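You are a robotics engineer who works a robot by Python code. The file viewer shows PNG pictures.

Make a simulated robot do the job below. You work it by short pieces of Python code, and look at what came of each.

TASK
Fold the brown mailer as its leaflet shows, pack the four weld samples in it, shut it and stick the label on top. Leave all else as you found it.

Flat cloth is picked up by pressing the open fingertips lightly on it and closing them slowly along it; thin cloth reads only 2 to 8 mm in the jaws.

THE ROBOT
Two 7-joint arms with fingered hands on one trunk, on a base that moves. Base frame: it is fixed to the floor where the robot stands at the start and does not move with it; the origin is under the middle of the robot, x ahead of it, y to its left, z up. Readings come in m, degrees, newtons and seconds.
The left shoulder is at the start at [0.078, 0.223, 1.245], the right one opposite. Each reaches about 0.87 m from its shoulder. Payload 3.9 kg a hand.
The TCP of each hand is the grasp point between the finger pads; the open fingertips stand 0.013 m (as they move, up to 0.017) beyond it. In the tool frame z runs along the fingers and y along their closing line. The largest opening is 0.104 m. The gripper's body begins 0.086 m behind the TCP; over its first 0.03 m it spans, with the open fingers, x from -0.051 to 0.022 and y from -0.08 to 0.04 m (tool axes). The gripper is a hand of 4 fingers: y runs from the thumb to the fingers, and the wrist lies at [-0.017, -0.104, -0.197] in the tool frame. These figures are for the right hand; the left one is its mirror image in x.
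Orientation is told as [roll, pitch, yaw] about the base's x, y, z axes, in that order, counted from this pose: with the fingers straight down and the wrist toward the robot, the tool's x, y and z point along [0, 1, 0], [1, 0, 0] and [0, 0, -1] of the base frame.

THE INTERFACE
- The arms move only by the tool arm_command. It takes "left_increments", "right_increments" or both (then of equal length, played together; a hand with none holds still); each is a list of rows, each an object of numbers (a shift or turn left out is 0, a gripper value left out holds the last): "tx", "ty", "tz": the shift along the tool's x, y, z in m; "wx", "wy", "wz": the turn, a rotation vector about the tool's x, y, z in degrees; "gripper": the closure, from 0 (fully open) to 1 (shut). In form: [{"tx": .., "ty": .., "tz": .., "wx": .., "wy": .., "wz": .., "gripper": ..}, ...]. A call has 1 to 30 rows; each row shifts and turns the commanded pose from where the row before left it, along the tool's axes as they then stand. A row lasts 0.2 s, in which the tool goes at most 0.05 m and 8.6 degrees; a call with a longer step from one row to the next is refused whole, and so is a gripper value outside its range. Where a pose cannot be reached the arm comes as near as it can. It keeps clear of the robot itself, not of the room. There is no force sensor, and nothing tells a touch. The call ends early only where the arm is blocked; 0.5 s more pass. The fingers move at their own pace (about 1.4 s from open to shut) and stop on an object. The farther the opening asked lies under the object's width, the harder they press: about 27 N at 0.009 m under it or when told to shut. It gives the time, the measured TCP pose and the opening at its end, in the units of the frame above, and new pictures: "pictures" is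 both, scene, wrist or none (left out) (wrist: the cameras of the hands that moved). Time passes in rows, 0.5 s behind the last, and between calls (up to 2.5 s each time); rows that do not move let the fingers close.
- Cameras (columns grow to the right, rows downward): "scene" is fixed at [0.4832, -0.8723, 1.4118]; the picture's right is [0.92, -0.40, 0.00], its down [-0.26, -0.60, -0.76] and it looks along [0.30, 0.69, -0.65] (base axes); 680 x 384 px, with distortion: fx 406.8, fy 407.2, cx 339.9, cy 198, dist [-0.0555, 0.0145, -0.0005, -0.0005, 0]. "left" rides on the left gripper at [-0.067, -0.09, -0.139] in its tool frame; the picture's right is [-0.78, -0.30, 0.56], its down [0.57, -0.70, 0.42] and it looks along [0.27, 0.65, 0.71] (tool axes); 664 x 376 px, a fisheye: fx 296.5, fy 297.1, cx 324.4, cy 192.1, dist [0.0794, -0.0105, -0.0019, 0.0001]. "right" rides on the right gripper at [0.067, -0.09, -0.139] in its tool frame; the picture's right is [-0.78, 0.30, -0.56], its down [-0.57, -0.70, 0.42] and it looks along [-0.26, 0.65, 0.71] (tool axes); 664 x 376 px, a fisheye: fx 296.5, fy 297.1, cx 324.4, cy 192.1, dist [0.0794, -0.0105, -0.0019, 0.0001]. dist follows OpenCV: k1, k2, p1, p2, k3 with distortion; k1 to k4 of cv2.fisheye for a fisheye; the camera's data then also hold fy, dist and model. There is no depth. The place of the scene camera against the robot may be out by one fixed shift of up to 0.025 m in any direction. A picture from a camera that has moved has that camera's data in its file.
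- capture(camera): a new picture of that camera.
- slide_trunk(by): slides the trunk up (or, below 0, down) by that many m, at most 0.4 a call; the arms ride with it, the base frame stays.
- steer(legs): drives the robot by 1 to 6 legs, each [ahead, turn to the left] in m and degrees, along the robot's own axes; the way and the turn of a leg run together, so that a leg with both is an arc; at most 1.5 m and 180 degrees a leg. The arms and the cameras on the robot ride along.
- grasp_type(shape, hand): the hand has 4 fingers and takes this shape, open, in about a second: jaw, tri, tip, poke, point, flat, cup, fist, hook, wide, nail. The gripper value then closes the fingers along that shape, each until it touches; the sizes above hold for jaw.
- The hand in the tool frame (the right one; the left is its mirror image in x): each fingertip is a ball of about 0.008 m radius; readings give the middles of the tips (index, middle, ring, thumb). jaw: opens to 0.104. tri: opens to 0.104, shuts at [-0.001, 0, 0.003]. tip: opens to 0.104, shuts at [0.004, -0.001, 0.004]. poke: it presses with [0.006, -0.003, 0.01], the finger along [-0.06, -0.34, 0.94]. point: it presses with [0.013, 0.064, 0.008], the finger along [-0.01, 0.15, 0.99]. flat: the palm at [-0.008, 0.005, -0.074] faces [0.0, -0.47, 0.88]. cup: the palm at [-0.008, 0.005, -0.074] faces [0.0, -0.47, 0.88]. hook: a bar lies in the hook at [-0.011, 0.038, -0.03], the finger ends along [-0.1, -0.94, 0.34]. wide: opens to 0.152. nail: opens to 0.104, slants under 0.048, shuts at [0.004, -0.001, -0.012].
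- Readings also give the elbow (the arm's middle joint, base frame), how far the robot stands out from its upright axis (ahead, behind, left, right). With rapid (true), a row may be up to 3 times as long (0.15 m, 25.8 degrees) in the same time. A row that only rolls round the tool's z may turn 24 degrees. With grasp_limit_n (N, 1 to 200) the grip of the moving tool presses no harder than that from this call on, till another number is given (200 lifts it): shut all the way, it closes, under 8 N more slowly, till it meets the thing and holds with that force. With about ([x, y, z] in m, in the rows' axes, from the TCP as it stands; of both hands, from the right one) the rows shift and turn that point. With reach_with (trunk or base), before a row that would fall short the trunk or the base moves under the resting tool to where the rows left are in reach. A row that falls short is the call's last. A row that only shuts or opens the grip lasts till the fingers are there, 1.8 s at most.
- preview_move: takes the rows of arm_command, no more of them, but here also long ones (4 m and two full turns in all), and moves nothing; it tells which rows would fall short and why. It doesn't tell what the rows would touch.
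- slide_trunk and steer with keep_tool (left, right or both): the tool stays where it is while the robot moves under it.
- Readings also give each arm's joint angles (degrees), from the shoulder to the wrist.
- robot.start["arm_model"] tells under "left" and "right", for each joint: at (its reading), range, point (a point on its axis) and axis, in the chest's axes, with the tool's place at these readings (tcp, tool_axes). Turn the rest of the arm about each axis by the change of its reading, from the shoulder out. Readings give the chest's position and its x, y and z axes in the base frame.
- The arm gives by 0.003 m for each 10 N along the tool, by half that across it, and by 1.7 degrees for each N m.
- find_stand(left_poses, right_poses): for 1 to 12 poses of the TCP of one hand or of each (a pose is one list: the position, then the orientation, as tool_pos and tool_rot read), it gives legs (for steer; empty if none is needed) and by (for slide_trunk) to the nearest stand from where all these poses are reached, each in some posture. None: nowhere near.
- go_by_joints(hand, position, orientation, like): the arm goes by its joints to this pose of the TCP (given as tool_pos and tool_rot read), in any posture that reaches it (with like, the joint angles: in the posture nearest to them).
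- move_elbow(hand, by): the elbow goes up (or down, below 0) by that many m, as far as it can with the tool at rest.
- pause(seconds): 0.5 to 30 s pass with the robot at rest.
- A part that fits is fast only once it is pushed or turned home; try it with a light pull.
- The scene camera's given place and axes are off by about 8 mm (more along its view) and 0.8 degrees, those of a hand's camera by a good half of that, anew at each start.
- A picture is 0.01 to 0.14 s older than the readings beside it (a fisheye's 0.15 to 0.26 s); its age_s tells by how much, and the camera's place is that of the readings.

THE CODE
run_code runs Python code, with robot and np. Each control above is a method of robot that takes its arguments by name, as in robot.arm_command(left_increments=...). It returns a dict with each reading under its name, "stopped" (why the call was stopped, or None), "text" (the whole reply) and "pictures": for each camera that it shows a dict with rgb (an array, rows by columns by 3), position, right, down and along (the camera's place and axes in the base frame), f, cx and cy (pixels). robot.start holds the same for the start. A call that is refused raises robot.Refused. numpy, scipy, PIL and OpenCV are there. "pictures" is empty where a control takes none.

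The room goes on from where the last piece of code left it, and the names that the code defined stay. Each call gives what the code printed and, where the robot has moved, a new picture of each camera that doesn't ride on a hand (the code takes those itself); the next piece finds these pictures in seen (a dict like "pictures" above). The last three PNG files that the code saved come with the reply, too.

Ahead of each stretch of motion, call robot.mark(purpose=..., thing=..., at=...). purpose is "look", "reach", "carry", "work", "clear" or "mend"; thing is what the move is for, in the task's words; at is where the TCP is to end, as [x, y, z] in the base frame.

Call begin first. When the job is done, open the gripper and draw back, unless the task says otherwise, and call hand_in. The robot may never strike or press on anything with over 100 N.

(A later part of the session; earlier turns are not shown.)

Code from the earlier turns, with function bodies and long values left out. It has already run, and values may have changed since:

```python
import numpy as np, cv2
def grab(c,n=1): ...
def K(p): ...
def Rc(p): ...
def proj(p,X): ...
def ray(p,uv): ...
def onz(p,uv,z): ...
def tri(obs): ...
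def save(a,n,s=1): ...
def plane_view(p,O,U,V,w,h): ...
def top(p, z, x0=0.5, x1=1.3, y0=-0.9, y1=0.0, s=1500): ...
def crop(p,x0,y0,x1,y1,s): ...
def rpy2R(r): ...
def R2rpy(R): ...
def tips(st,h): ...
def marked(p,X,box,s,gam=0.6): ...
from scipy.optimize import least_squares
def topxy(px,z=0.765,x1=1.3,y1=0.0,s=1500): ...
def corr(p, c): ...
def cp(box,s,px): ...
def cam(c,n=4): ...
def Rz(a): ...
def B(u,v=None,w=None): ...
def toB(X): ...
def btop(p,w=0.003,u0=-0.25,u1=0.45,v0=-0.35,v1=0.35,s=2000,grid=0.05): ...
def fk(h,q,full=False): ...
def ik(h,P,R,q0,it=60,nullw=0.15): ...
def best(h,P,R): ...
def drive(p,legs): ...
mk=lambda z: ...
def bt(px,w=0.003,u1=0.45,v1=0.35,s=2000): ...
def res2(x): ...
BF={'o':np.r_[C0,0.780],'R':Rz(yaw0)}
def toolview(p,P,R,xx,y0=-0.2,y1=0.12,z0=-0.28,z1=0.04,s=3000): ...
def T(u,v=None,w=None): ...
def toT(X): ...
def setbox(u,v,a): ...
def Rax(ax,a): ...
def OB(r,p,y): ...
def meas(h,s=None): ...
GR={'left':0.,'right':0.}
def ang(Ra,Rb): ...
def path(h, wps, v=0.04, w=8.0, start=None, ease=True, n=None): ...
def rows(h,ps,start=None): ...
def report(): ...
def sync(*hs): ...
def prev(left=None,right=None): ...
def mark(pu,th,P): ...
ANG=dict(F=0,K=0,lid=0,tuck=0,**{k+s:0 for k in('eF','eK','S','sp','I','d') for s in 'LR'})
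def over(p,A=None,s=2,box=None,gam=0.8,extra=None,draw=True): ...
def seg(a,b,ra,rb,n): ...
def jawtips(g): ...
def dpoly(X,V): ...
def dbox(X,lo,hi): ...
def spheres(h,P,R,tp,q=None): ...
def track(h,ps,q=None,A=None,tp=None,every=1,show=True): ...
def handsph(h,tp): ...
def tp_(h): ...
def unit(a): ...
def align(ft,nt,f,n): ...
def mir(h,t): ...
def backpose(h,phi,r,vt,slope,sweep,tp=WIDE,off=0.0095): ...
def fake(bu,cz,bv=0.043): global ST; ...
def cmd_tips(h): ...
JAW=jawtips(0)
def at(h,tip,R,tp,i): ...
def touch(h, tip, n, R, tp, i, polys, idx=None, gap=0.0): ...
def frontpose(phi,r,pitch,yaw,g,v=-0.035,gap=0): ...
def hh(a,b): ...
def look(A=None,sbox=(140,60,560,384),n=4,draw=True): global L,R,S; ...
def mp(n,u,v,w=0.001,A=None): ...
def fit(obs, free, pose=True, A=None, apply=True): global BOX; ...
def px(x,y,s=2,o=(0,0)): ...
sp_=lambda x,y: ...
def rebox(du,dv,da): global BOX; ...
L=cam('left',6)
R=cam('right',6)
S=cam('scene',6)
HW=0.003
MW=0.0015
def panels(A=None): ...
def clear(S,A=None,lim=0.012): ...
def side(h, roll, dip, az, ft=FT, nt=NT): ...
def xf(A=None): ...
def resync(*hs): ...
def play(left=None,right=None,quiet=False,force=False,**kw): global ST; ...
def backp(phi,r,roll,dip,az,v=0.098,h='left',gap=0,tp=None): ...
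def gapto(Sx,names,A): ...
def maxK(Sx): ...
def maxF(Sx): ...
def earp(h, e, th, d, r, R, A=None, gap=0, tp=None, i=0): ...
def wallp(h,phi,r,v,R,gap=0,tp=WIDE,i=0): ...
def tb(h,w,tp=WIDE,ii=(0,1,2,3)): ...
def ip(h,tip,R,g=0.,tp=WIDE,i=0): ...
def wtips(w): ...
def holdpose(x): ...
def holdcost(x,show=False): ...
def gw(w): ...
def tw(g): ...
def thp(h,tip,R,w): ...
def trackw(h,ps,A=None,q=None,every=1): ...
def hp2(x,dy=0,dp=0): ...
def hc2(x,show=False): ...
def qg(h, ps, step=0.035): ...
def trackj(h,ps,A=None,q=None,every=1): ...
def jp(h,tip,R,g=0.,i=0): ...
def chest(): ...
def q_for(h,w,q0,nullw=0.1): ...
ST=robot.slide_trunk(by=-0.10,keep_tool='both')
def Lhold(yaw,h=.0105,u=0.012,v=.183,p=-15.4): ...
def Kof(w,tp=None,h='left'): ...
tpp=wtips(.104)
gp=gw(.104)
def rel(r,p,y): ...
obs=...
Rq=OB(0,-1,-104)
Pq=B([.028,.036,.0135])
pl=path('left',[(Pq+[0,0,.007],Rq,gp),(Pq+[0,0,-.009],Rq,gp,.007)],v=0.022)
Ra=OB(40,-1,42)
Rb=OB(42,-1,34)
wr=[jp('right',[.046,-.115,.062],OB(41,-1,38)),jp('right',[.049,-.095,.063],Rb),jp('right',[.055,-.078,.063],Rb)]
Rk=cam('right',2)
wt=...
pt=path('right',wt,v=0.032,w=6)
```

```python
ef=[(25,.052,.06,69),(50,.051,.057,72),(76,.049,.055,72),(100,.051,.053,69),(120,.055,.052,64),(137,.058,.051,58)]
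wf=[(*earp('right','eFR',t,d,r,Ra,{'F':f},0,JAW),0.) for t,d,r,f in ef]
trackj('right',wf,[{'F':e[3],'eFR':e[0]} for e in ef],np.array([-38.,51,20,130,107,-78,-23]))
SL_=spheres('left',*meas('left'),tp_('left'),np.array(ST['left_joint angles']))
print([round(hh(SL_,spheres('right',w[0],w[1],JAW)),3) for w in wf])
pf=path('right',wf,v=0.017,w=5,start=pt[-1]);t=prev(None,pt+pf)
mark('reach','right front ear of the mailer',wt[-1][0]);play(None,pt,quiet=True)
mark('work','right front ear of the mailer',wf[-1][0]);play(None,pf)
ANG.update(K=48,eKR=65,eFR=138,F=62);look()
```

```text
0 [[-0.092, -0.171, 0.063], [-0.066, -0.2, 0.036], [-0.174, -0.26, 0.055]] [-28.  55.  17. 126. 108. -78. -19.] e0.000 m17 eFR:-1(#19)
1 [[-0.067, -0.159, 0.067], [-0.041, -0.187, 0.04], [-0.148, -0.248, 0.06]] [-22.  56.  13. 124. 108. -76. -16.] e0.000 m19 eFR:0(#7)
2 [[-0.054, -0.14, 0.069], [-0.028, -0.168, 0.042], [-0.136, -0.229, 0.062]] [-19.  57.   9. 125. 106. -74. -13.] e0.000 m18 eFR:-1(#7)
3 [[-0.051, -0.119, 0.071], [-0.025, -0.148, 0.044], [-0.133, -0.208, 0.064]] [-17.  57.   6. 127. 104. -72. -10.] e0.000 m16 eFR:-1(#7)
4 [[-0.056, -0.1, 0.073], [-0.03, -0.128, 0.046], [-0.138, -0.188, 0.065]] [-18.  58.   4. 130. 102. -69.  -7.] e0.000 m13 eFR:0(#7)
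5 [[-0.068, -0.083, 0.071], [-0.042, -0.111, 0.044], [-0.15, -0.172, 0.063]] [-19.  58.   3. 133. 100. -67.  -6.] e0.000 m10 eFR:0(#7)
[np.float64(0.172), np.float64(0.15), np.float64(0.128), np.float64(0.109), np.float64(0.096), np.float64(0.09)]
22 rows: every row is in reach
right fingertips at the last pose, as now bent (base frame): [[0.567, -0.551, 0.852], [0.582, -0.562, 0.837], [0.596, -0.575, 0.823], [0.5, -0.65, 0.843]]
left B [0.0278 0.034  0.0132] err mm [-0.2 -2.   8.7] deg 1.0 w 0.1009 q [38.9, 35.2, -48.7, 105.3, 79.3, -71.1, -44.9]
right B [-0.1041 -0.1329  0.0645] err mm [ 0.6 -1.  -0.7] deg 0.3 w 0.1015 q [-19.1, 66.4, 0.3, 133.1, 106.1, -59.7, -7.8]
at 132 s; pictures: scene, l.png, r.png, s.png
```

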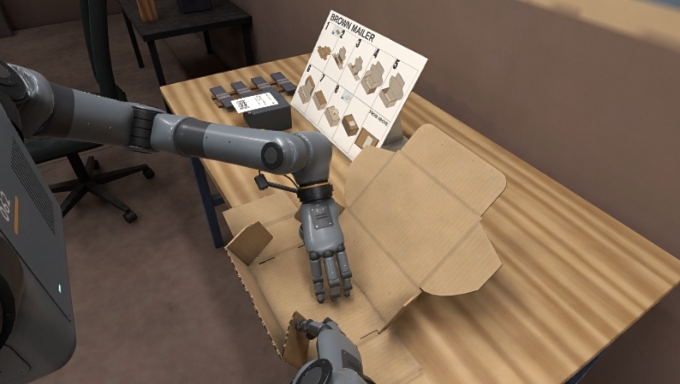

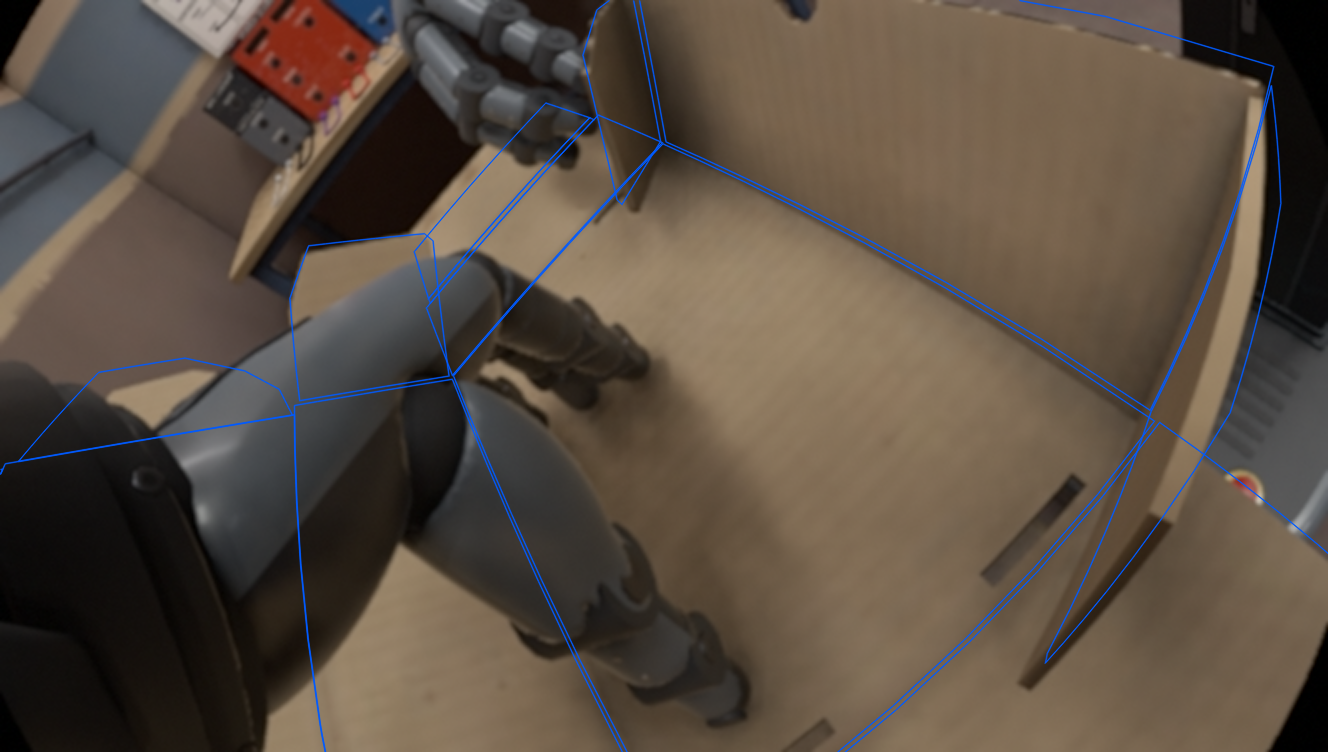

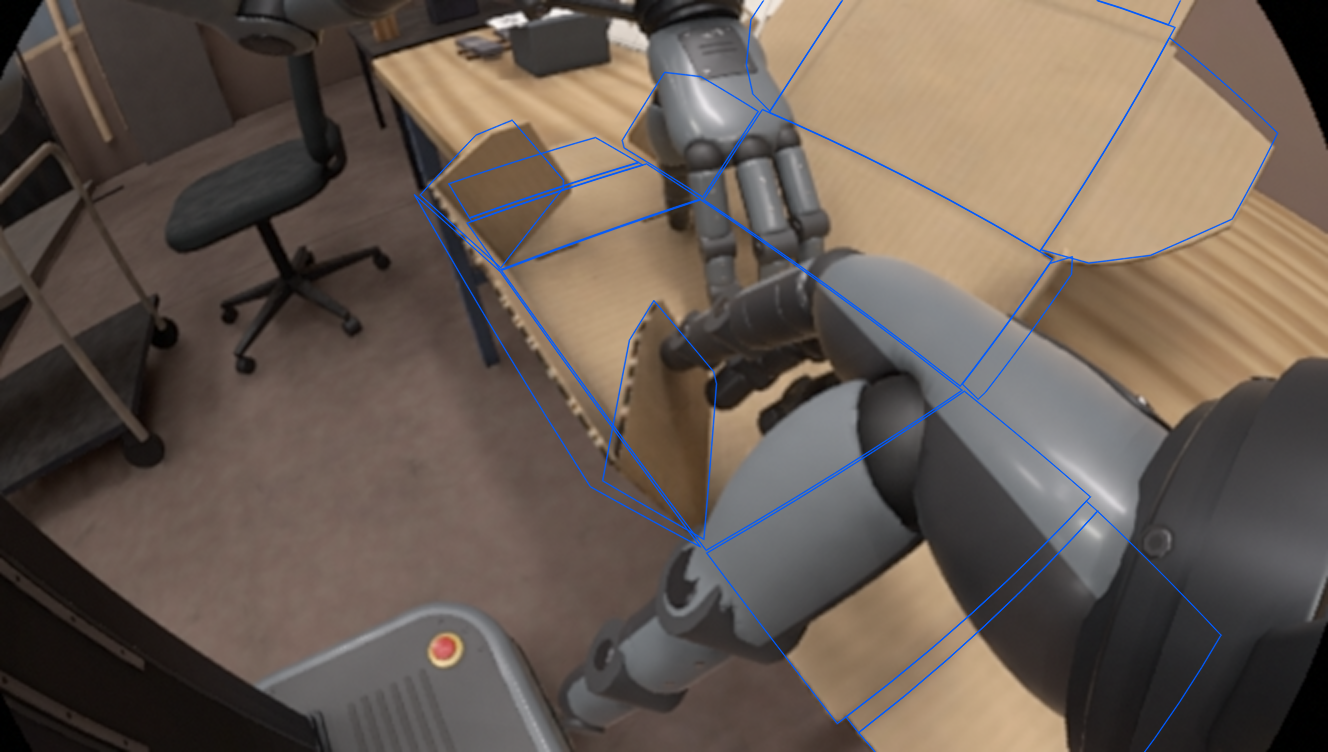

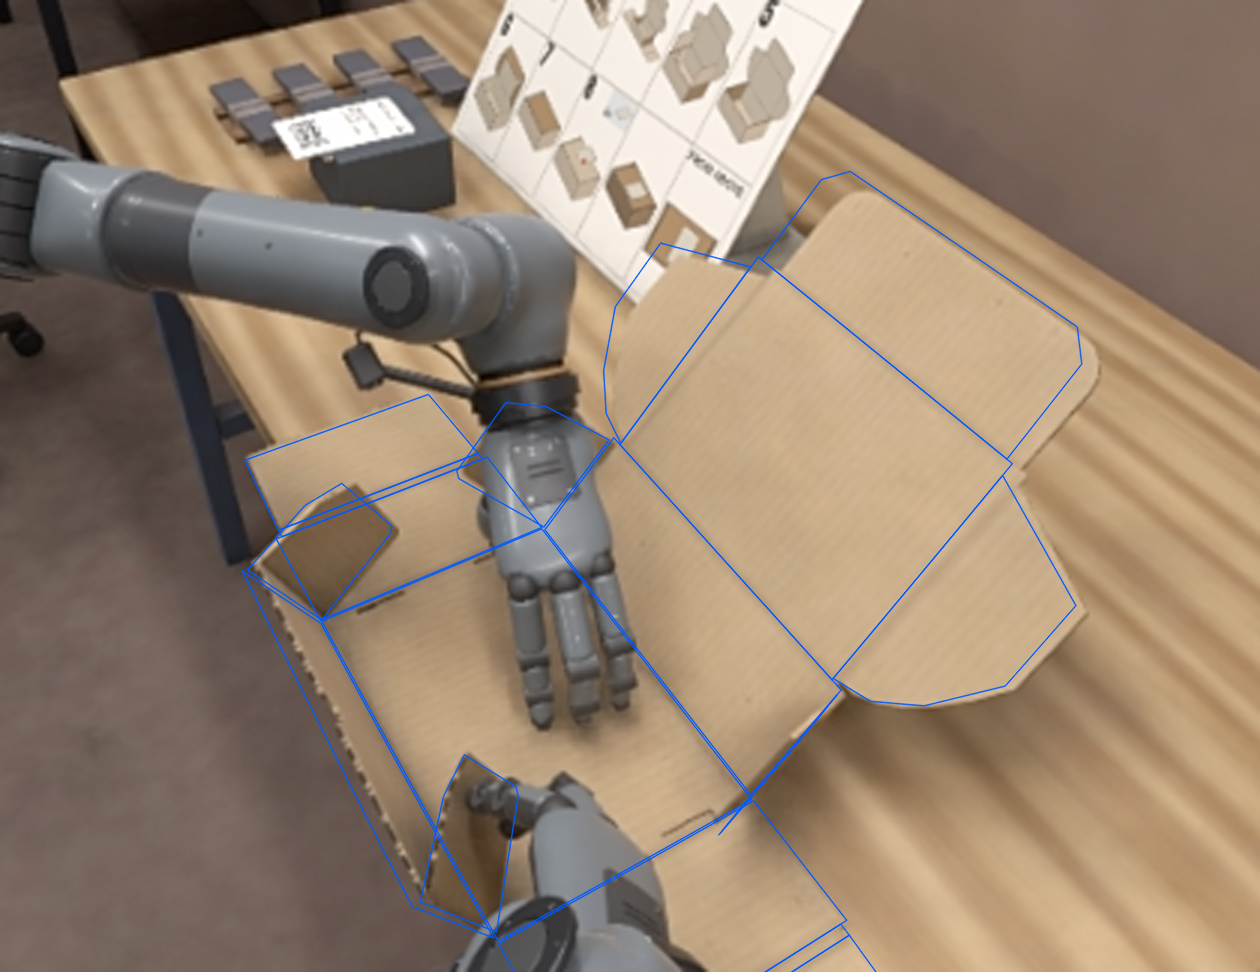

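```python
ANG.update(K=46,lid=0,eFR=74,F=65,eKR=65)
def SA(h,b,a,f=.5):
    n='L' if h=='left' else 'R';return {'S'+n:b,'sp'+n:a*f,'I'+n:a*(1-f)}
def sidepts(h,b,a,d,rt,u,f=.5,rad=.0085):
    n='L' if h=='left' else 'R';s=1 if h=='left' else -1;X=xf(SA(h,b,a,f))
    Tf=X['I'+n][0]@[u,s*(.213+d),MW-rad]+X['I'+n][1];Tt=X['S'+n][0]@[u,s*(.1235+rt),MW-rad]+X['S'+n][1]
    return Tf,Tt,BF['R']@X['I'+n][0]@[0,0,-1.]
def liftpose(h,b,a,d,u,pitch,yaw,w,i=2,gap=0):
    n='L' if h=='left' else 'R';s=1 if h=='left' else -1
    Tf,_,nn=sidepts(h,b,a,d,0,u);Rx=OB(0,pitch,-s*yaw);Pn=panels(SA(h,b,a))
    return (*touch(h,B(Tf),nn,Rx,wtips(w),i,[Pn['I'+n],Pn['S'+n]],list(range(39)),gap),w)
def rollpose(h,b,a,d,rt,yaw,u=-.012,f=.5,sq=0):
    # index on the inner panel, thumb on the outer wall
    s=1 if h=='left' else -1;Tf,Tt,nn=sidepts(h,b,a,d,rt,u,f)
    def fn(x):
        Rx=rpy2R([0,x[0],-s*yaw]);tp=wtips(x[1]);return (Rx@(mir(h,tp[0])-mir(h,tp[3]))-(Tf-Tt))[1:]
    x=least_squares(fn,[-30,.06],x_scale=[10,.01],bounds=([-89,0],[30,.15])).x
    Rx=OB(0,x[0],-s*yaw);P,_=at(h,B(Tf),Rx,wtips(x[1]),0);return P,Rx,max(0,x[1]-sq)
def gj(w): return float(np.clip(1-w/.104,0,1))
def J(p): return (p[0],p[1],gj(p[2]))
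print(MW,HW,[np.round(toB(T([u,v,0])),3) for u,v in((-.2,-.28),(-.199,-.16))])
ls=[(0,0,.04,-.062,-42,45,.1,2,.005),(12,1,.04,-.061,-44,47,.095,2,0),(26,4,.042,-.058,-47,52,.085,2,0),(40,9,.046,-.045,-52,60,.075,1,0),(52,16,.048,-.025,-57,68,.07,0,0),(62,30,.048,-.012,-60,72,.07,0,0),(68,50,.047,-.012,-62,73,.068,0,0),(68,70,.046,-.012,-63,73,.066,0,0)]
wl_=[J(liftpose('right',*l)) for l in ls]+[J(rollpose('right',66,88,.045,.052,73))]
As=[SA('right',l[0],l[1]) for l in ls]+[SA('right',66,88)]
q=trackj('right',wl_,As,np.array([-33.,13,27,110,109,-75,-91]))
print([np.round(R2rpy(BF['R'].T@w[1])) for w in wl_][-1],[round(w[2],2) for w in wl_])
```

```text
0.0015 0.003 [array([-0.045, -0.263,  0.   ]), array([-0.046, -0.143,  0.   ])]
0 [[-0.093, -0.218, -0.035], [-0.062, -0.253, -0.032], [-0.147, -0.289, -0.111]] [-34.  12.  27. 110. 106. -75. -92.] e0.000 m31 IR:2(#29)
1 [[-0.093, -0.223, -0.0], [-0.061, -0.257, 0.002], [-0.14, -0.291, -0.076]] [-34.  13.  29. 113. 109. -77. -89.] e0.000 m31 IR:0(#29)
2 [[-0.092, -0.222, 0.039], [-0.058, -0.253, 0.042], [-0.127, -0.285, -0.033]] [-32.  16.  31. 115. 113. -81. -84.] e0.000 m29 IR:-1(#29)
3 [[-0.064, -0.224, 0.084], [-0.027, -0.249, 0.086], [-0.084, -0.28, 0.014]] [-23.  21.  32. 111. 119. -86. -80.] e0.000 m28 IR:-1(#5)
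4 [[-0.025, -0.204, 0.115], [0.014, -0.224, 0.117], [-0.034, -0.254, 0.044]] [-12.  25.  28. 104. 122. -89. -77.] e0.000 m25 IR:-1(#7)
5 [[-0.012, -0.171, 0.13], [0.029, -0.188, 0.132], [-0.016, -0.218, 0.057]] [ -9.  24.  24. 104. 123. -89. -76.] e0.000 m26 IR:-1(#7)
6 [[-0.012, -0.14, 0.131], [0.029, -0.157, 0.133], [-0.014, -0.183, 0.058]] [ -9.  21.  21. 106. 122. -87. -76.] e0.000 m28 IR:-1(#7)
7 [[-0.012, -0.125, 0.122], [0.028, -0.141, 0.124], [-0.014, -0.166, 0.05]] [ -9.  19.  19. 106. 121. -86. -78.] e0.000 m29 SR:12(#46) IR:-1(#7)
8 [[-0.012, -0.119, 0.112], [0.028, -0.135, 0.113], [-0.012, -0.154, 0.046]] [ -9.  18.  18. 105. 122. -86. -80.] e0.000 m29 eFR:7(#46) SR:0(#46) IR:0(#7)
[  0. -65.  73.] [0.04, 0.09, 0.18, 0.28, 0.33, 0.33, 0.35, 0.37, 0.45]
at 132 s; pictures: none, as the robot has not moved
```

```python
wt=[jp('right',[-.05,-.145,.071],OB(36,-5,42)),jp('right',[-.09,-.21,.055],OB(22,-20,43)),jp('right',[-.135,-.232,.005],OB(8,-35,44)),jp('right',[-.128,-.228,-.036],OB(0,-42,45),.04),wl_[0]]
pt=path('right',wt,v=0.035,w=7);pt=[(p[0],p[1],0.) for p in pt]
trackj('right',pt)
pu=qg('right',path('right',wl_[1:3],v=0.02,w=4,start=pt[-1]))
t=prev(None,pt+pu)
```

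```text
0 [[-0.06, -0.1, 0.071], [-0.034, -0.129, 0.045], [-0.142, -0.189, 0.062]] [-20.  65.   3. 131. 107. -62. -11.] e0.000 m13 eFR:-9(#31)
1 [[-0.051, -0.132, 0.071], [-0.023, -0.16, 0.046], [-0.132, -0.22, 0.058]] [-21.  63.   7. 127. 109. -65. -17.] e0.000 m16 eFR:-8(#6)
2 [[-0.052, -0.157, 0.071], [-0.022, -0.186, 0.048], [-0.132, -0.245, 0.051]] [-25.  60.  12. 126. 109. -67. -23.] e0.000 m18 eFR:12(#7)
3 [[-0.063, -0.182, 0.067], [-0.031, -0.211, 0.048], [-0.142, -0.269, 0.039]] [-30.  54.  18. 126. 109. -69. -32.] e0.000 m18 
4 [[-0.08, -0.201, 0.061], [-0.046, -0.231, 0.045], [-0.156, -0.287, 0.023]] [-35.  47.  23. 126. 108. -71. -42.] e0.000 m18 
5 [[-0.095, -0.213, 0.052], [-0.061, -0.243, 0.04], [-0.168, -0.298, 0.006]] [-38.  39.  26. 126. 107. -73. -51.] e0.000 m18 
6 [[-0.113, -0.223, 0.038], [-0.078, -0.254, 0.03], [-0.183, -0.305, -0.015]] [-41.  31.  28. 125. 107. -75. -61.] e0.000 m19 
7 [[-0.129, -0.23, 0.021], [-0.095, -0.262, 0.016], [-0.195, -0.309, -0.041]] [-42.  23.  30. 122. 107. -77. -71.] e0.000 m21 
8 [[-0.135, -0.232, -0.0], [-0.102, -0.265, -0.001], [-0.197, -0.309, -0.069]] [-41.  17.  30. 118. 107. -79. -81.] e0.000 m25 
9 [[-0.13, -0.229, -0.031], [-0.098, -0.263, -0.029], [-0.188, -0.303, -0.107]] [-38.  12.  30. 111. 107. -79. -92.] e0.000 m27 
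10 [[-0.112, -0.222, -0.035], [-0.08, -0.257, -0.032], [-0.168, -0.295, -0.113]] [-36.  10.  29. 110. 107. -77. -93.] e0.000 m29 
11 [[-0.092, -0.217, -0.034], [-0.061, -0.252, -0.031], [-0.148, -0.29, -0.112]] [-34.  11.  27. 110. 105. -76. -92.] e0.000 m32 IR:2(#29)
17 rows: every row is in reach
right fingertips at the last pose, as now bent (base frame): [[0.566, -0.687, 0.826], [0.587, -0.697, 0.826], [0.606, -0.711, 0.828], [0.536, -0.764, 0.74]]
at 132 s; pictures: scene
```

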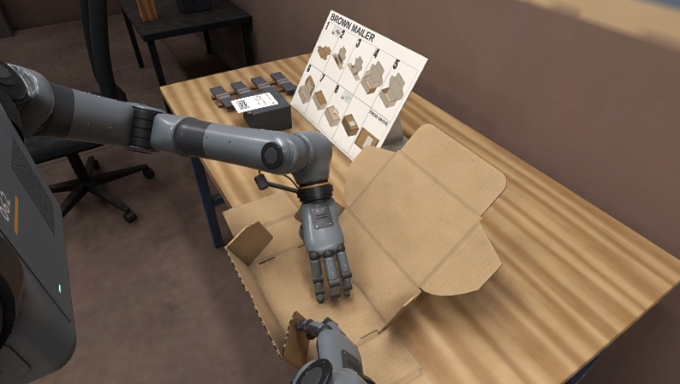

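```python
mark('reach','right side wall of the mailer',pt[-1][0]);play(None,pt,quiet=True)
mark('work','right side wall of the mailer',pu[-1][0]);play(None,pu)
ANG.update(SA('right',26,4));look()
```

```text
left B [0.0278 0.0341 0.0132] err mm [-0.2 -1.9  8.7] deg 1.0 w 0.1013 q [38.9, 35.2, -48.7, 105.3, 79.2, -71.1, -44.9]
right B [-0.1054 -0.2584  0.0049] err mm [0.7 0.4 0.1] deg 0.4 w 0.0841 q [-37.0, 28.8, 24.5, 113.1, 124.5, -71.0, -90.4]
at 137 s; pictures: scene, l.png, r.png, s.png
```

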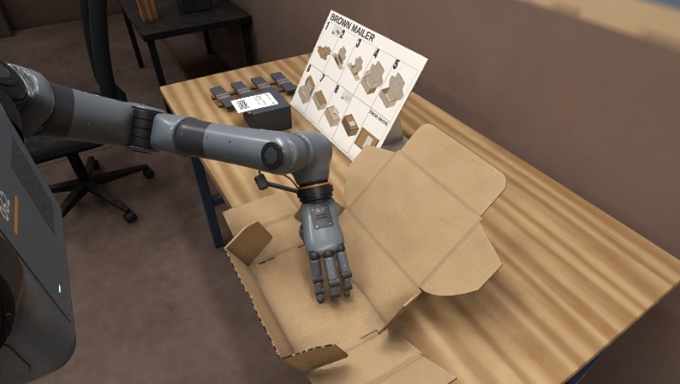

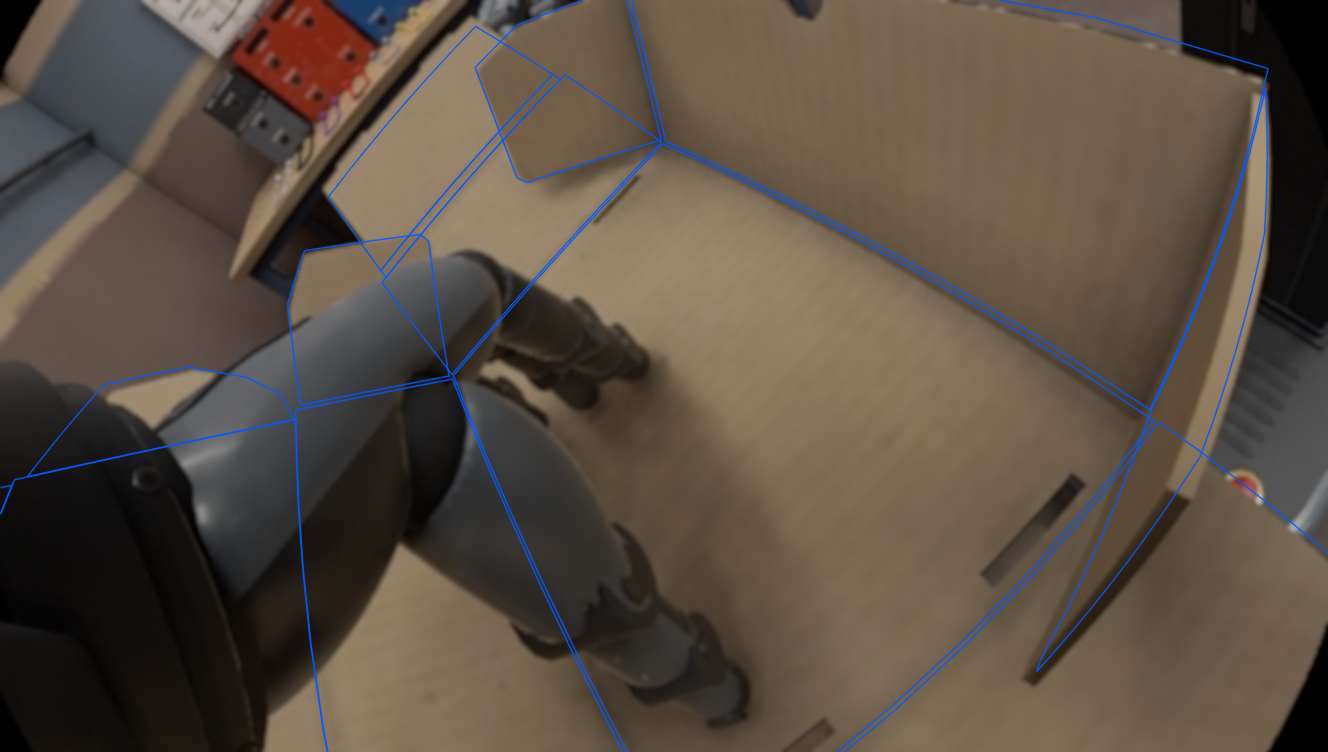

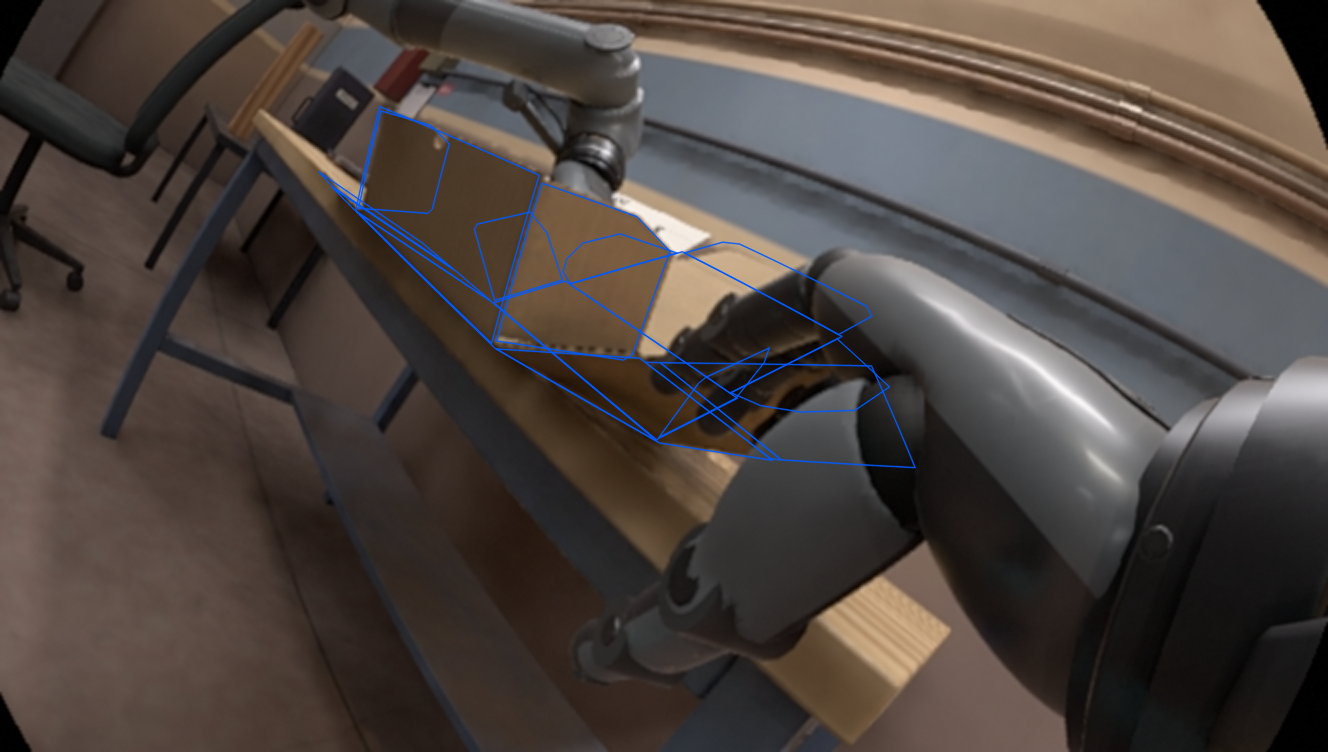

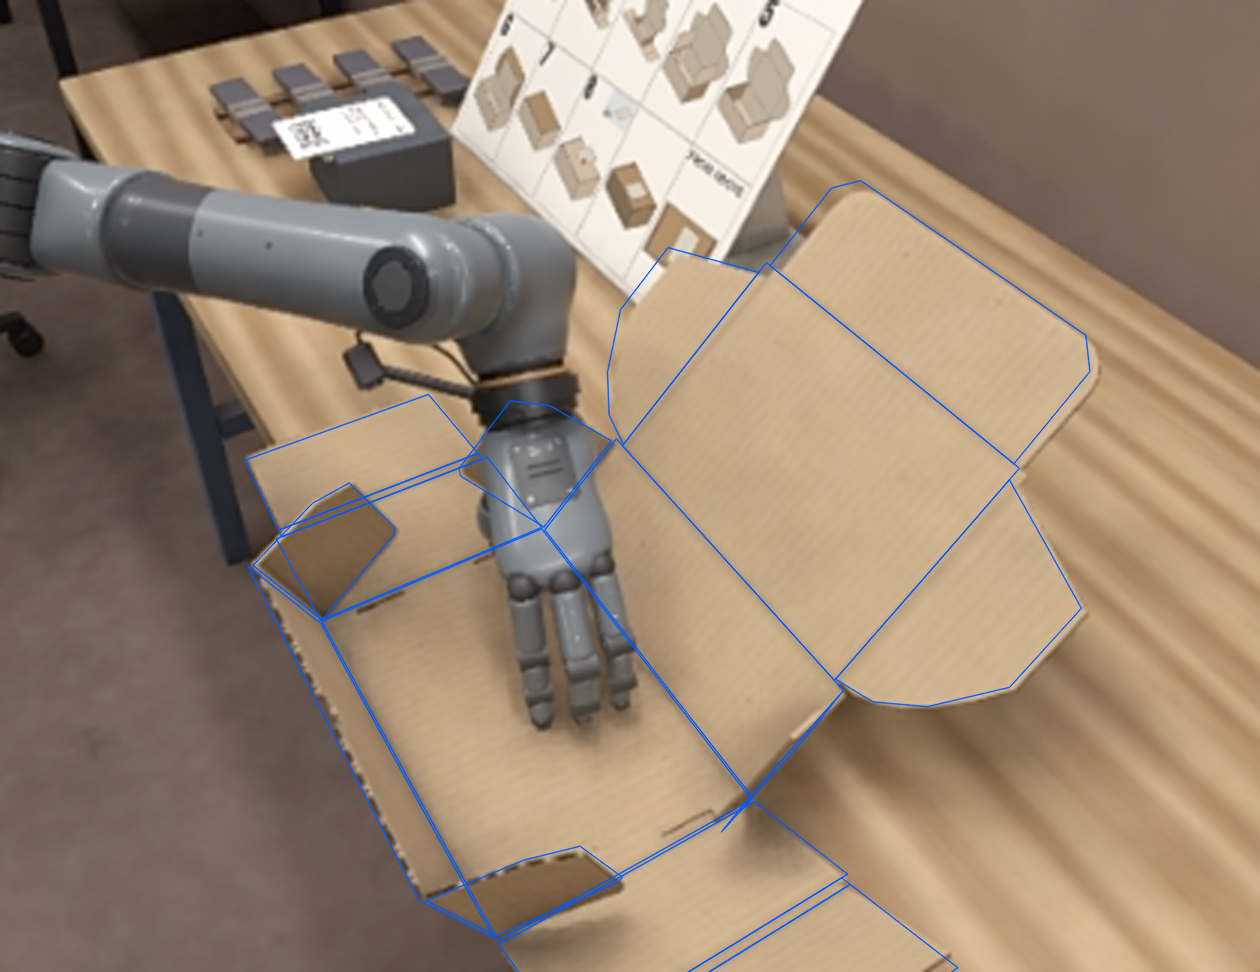

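```python
pu=qg('right',path('right',wl_[3:7],v=0.02,w=4))
mark('work','right side wall of the mailer',pu[-1][0]);play(None,pu)
ANG.update(SA('right',68,50));look()
```

```text
left B [0.0278 0.034  0.0132] err mm [-0.2 -2.   8.7] deg 1.0 w 0.1013 q [38.9, 35.3, -48.7, 105.4, 79.3, -71.1, -44.9]
right B [-0.0106 -0.1659  0.0958] err mm [-1.6 -0.3 -0.2] deg 0.3 w 0.0495 q [-11.1, 32.7, 14.1, 104.5, 132.5, -79.0, -82.1]
at 140 s; pictures: scene, l.png, r.png, s.png
```

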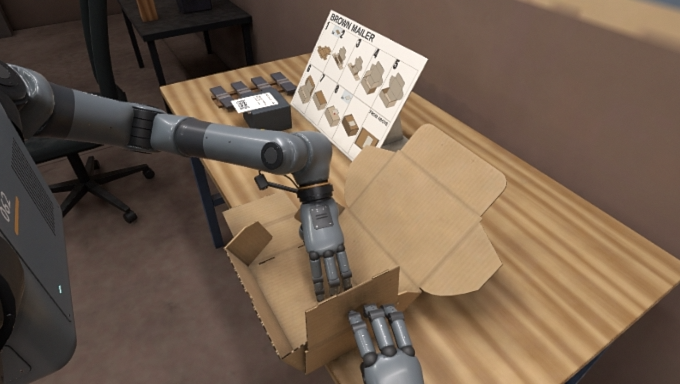

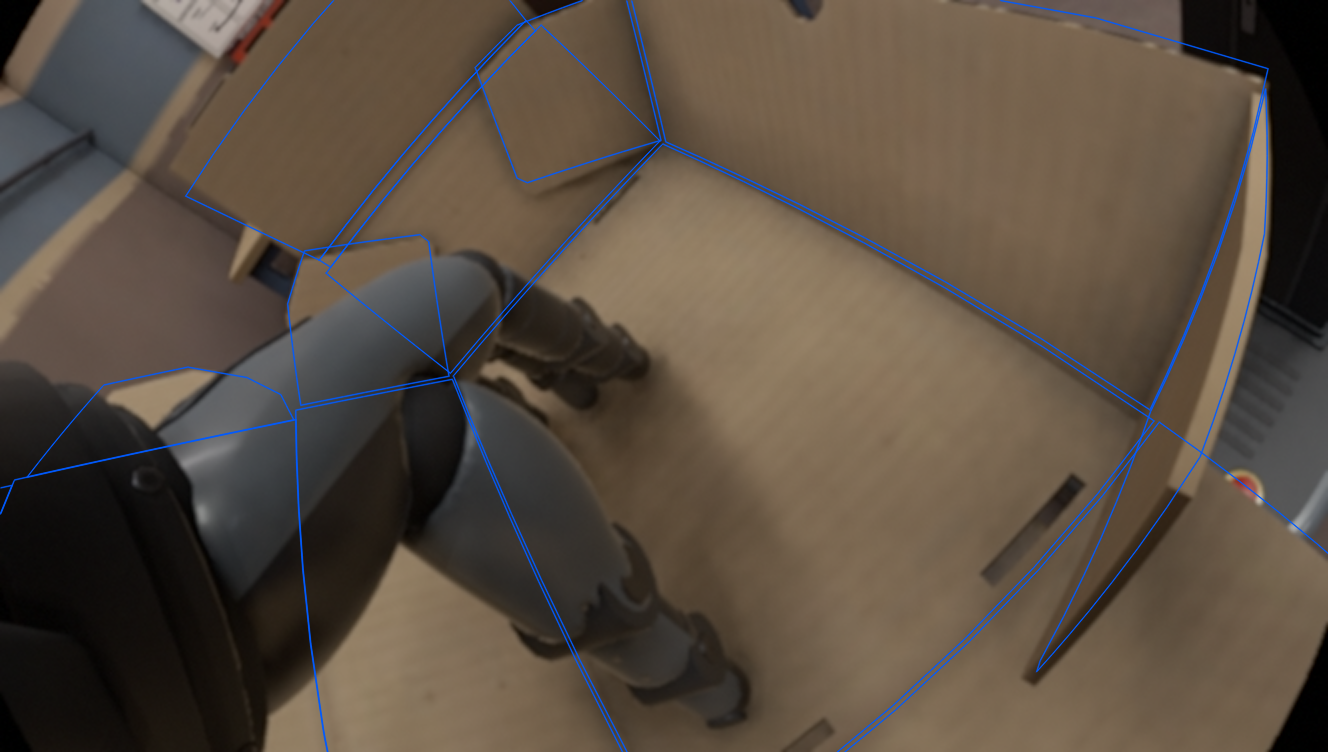

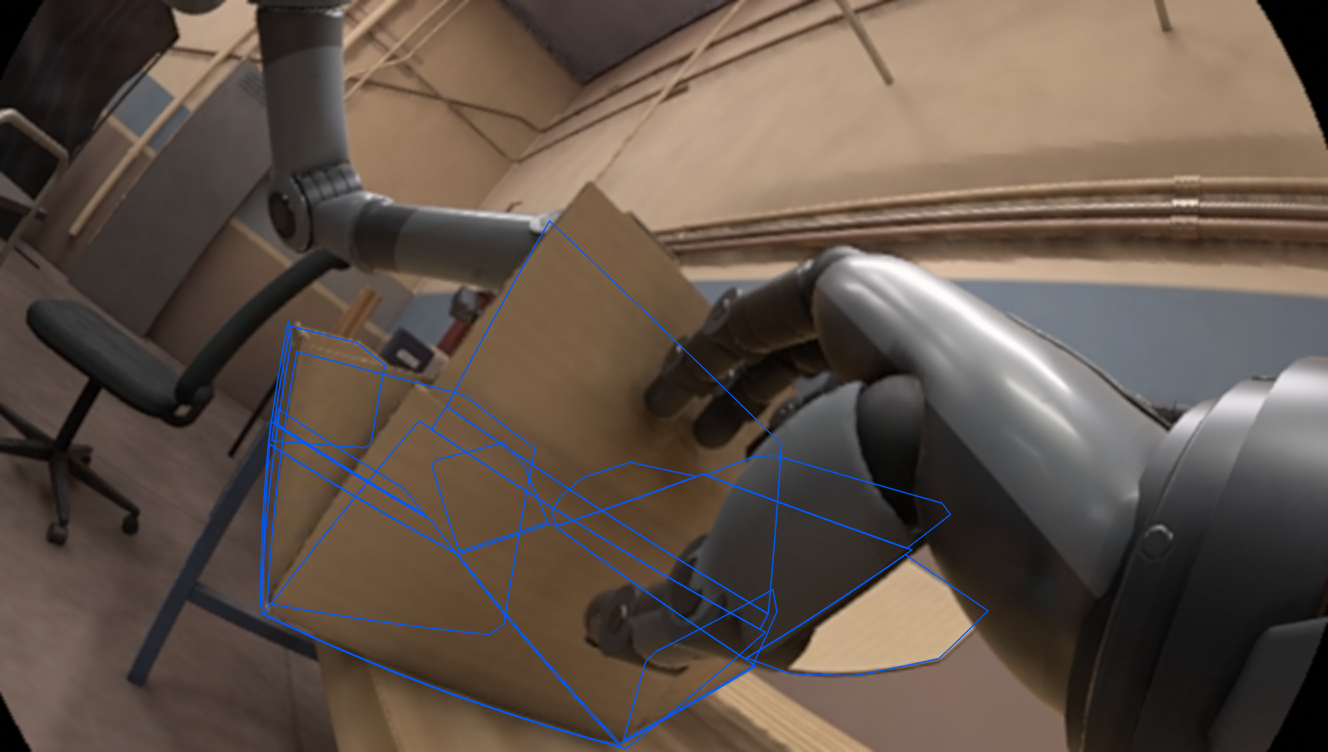

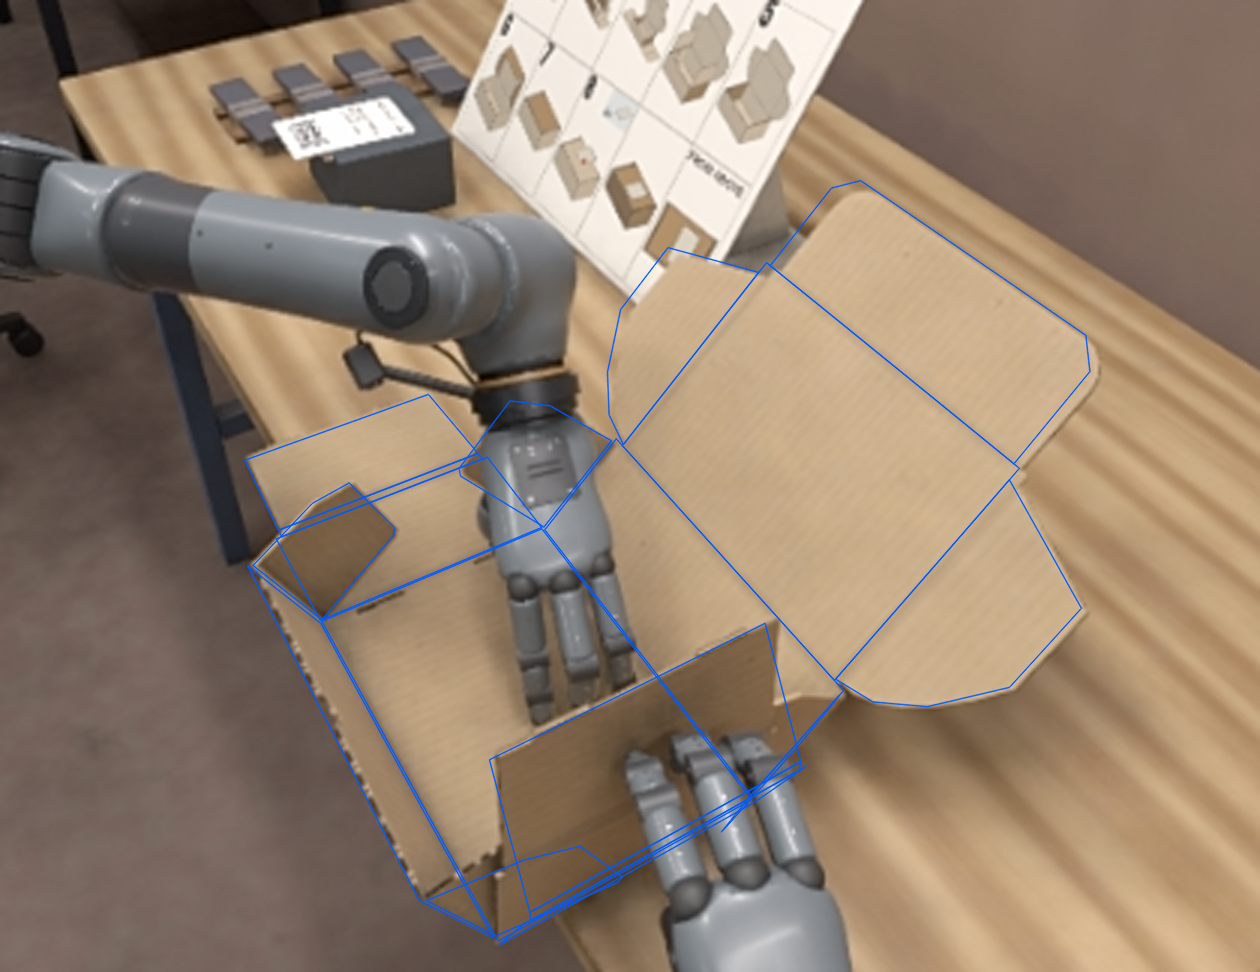

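```python
print(GR,ST['right_fingertips'],ST['right_gripper_width'],[round(p[2],2) for p in pu])
obs=[(R,px(590,182),'IR',-.074,-.293,0),(S,sp_(497,757),'IR',-.074,-.293,0),(S,sp_(778,621),'IR',.074,-.293,0),(R,px(415,385),'SR',-.081,-.206,0),(S,sp_(498,874),'SR',-.081,-.206,0),(L,px(170,165),'IR',.074,-.293,.003)]
ANG.update(SR=83,spR=10,IR=10)
fit(obs,['SR','IR'],pose=False)
print([np.round(toB(t),3) for t in tips(ST,'right')],clear(spheres('right',*meas('right'),tp_('right'))))
save(over(R,None,4,(110,70,400,376),draw=False),'r.png');save(over(S,None,5,(270,250,440,384),draw=False),'s.png')
```

```text
{'left': 0.3157894736842105, 'right': 0.34615384615384603} [[0.0098, 0.0334, 0.0042], [-0.0102, 0.0375, 0.0039], [-0.0332, 0.0423, -0.0005], [0.0013, -0.0248, 0.0013]] 0.0495 [0.18, 0.23, 0.23, 0.29, 0.29, 0.29, 0.29, 0.29, 0.29, 0.29, 0.35]
box [-0.1493 -0.0179 -1.323 ] {'SR': 86.2, 'IR': -5.3} res [ 0.8 -0.2  1.1  0.9  1.8 -0.8 -1.   1.5 -0.1  0.5 -5.6  2.1]
[array([-0.014, -0.145,  0.123]), array([ 0.005, -0.149,  0.127]), array([ 0.027, -0.157,  0.133]), array([-0.015, -0.176,  0.073])] IR:7(#7)
at 140 s; pictures: r.png, s.png
```

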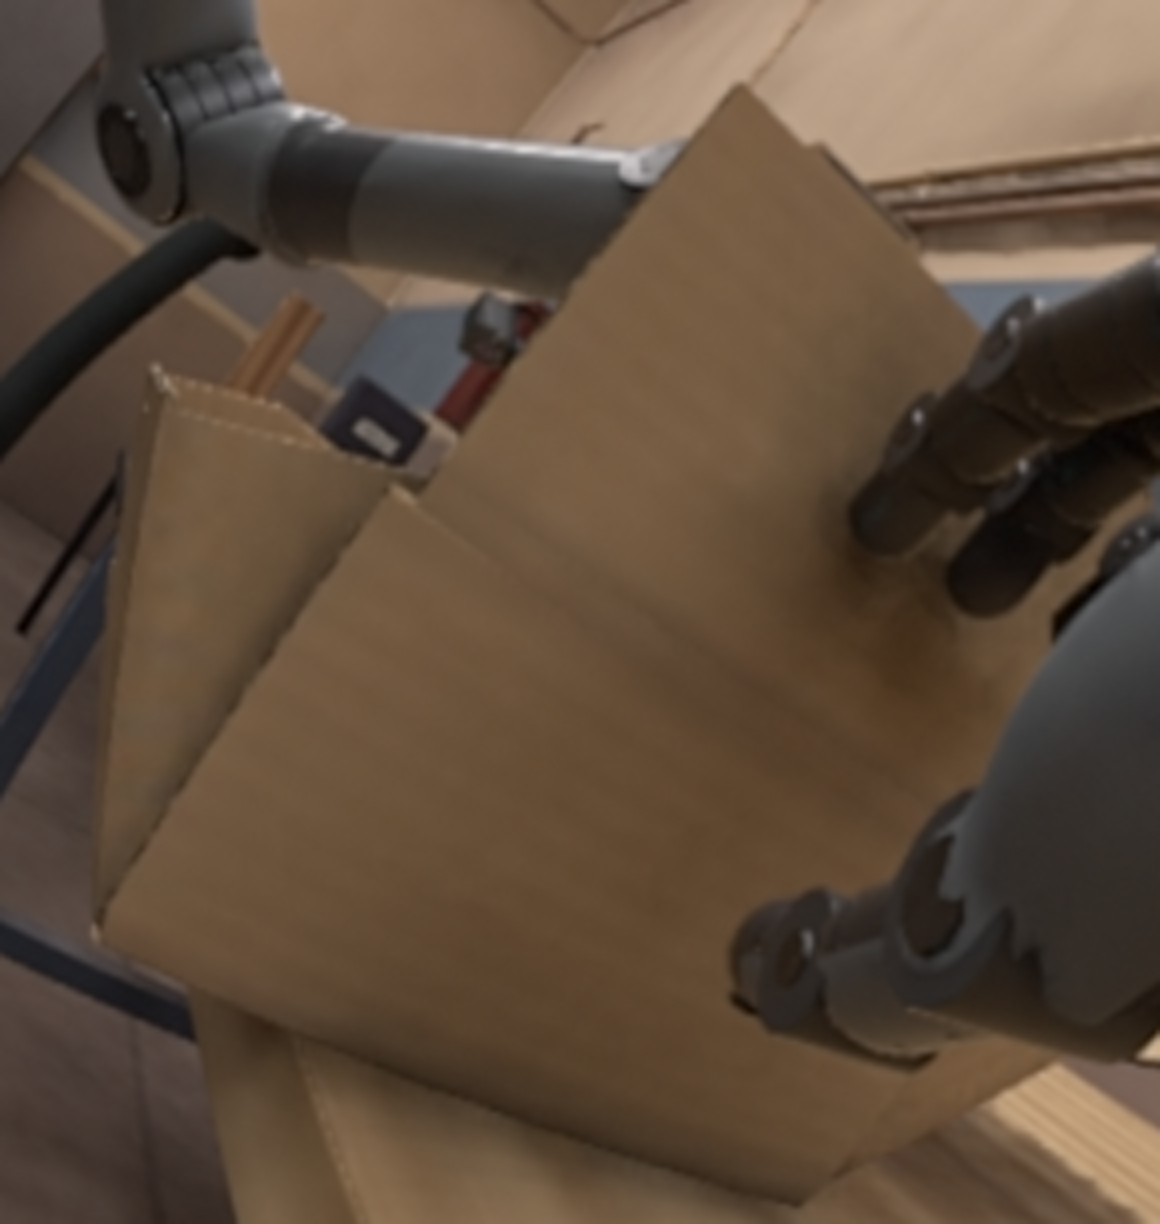

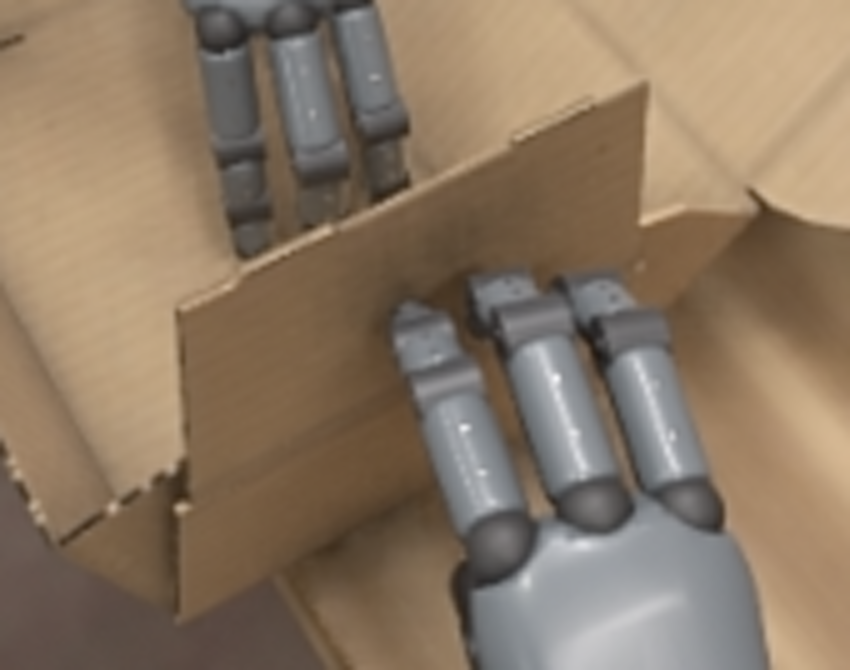

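```python
Rn=robot.capture(camera='right');print(Rn['text'][:1500])
R=cam('right',2);P,Rm=meas('right')
a=np.array(ST['right_fingertips']);b=jawtips(.346)
print(np.round(proj(R,P+a@Rm.T)*2),np.round(proj(R,P+b@Rm.T)*2))
save(over(R),'r.png')
```

```text
taken
[[656. 410.]
 [704. 433.]
 [763. 454.]
 [624. 577.]] [[662. 390.]
 [709. 425.]
 [762. 455.]
 [605. 637.]]
at 140 s; pictures: r.png
```

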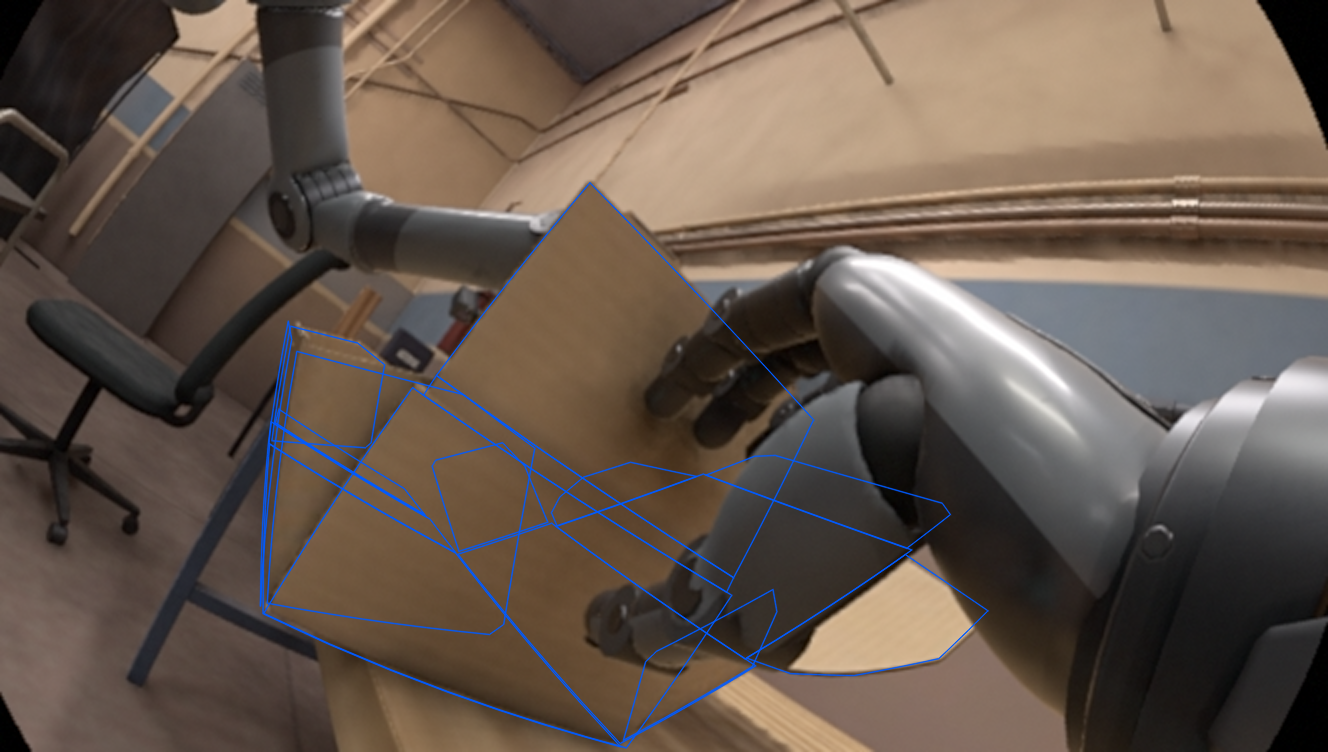

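```python
ls=[(88,8,.069,-.012,-62,73,.068,0,0),(91,26,.071,-.012,-60,73,.072,0,0),(90,48,.07,-.012,-57,73,.08,0,0)]
w_=[J(liftpose('right',*l)) for l in ls];w_=[(p[0],p[1],GR['right']) if False else p for p in w_]
ls=[(88,8,.069,-.012,-62,73,.068,0,0),(91,26,.071,-.012,-60,73,.068,0,0),(90,48,.07,-.012,-57,73,.068,0,0)]
w_=[J(liftpose('right',*l)) for l in ls];w_=[(p[0],p[1],GR['right']) for p in w_]
trackj('right',w_,[SA('right',l[0],l[1]) for l in ls])
print([round(hh(SL_,spheres('right',w[0],w[1],jawtips(w[2]))),3) for w in w_],clear(SL_,SA('right',100,50),.04))
mark('work','right inner wall of the mailer',w_[-1][0]);play(None,path('right',w_,v=0.014,w=4))
ANG.update(SA('right',90,48));look()
```

```text
0 [[-0.012, -0.128, 0.162], [0.029, -0.144, 0.164], [-0.014, -0.171, 0.088]] [-11.  29.  17. 111. 128. -78. -75.] e0.000 m32 IR:-1(#7)
1 [[-0.012, -0.097, 0.159], [0.029, -0.113, 0.161], [-0.015, -0.142, 0.087]] [-11.  26.  15. 116. 122. -76. -72.] e0.000 m28 SR:10(#46) spR:10(#46) IR:-1(#7)
2 [[-0.012, -0.075, 0.145], [0.029, -0.091, 0.147], [-0.016, -0.124, 0.075]] [-12.  24.  12. 118. 117. -74. -71.] e0.000 m25 eFR:8(#44) SR:-8(#46) spR:-1(#45) IR:0(#7)
[np.float64(0.132), np.float64(0.104), np.float64(0.079)] floor:0(#46) K:28(#33) eKL:39(#46) SL:25(#46) IR:39(#38) table:2(#46)
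left B [0.0278 0.0341 0.0132] err mm [-0.2 -1.9  8.7] deg 1.0 w 0.1013 q [38.9, 35.3, -48.7, 105.4, 79.3, -71.1, -44.9]
right B [-0.0092 -0.1033  0.1118] err mm [0.7 0.3 0.2] deg 0.6 w 0.0665 q [-12.4, 32.9, 8.1, 116.9, 124.4, -68.2, -75.6]
at 142 s; pictures: scene, l.png, r.png, s.png
```

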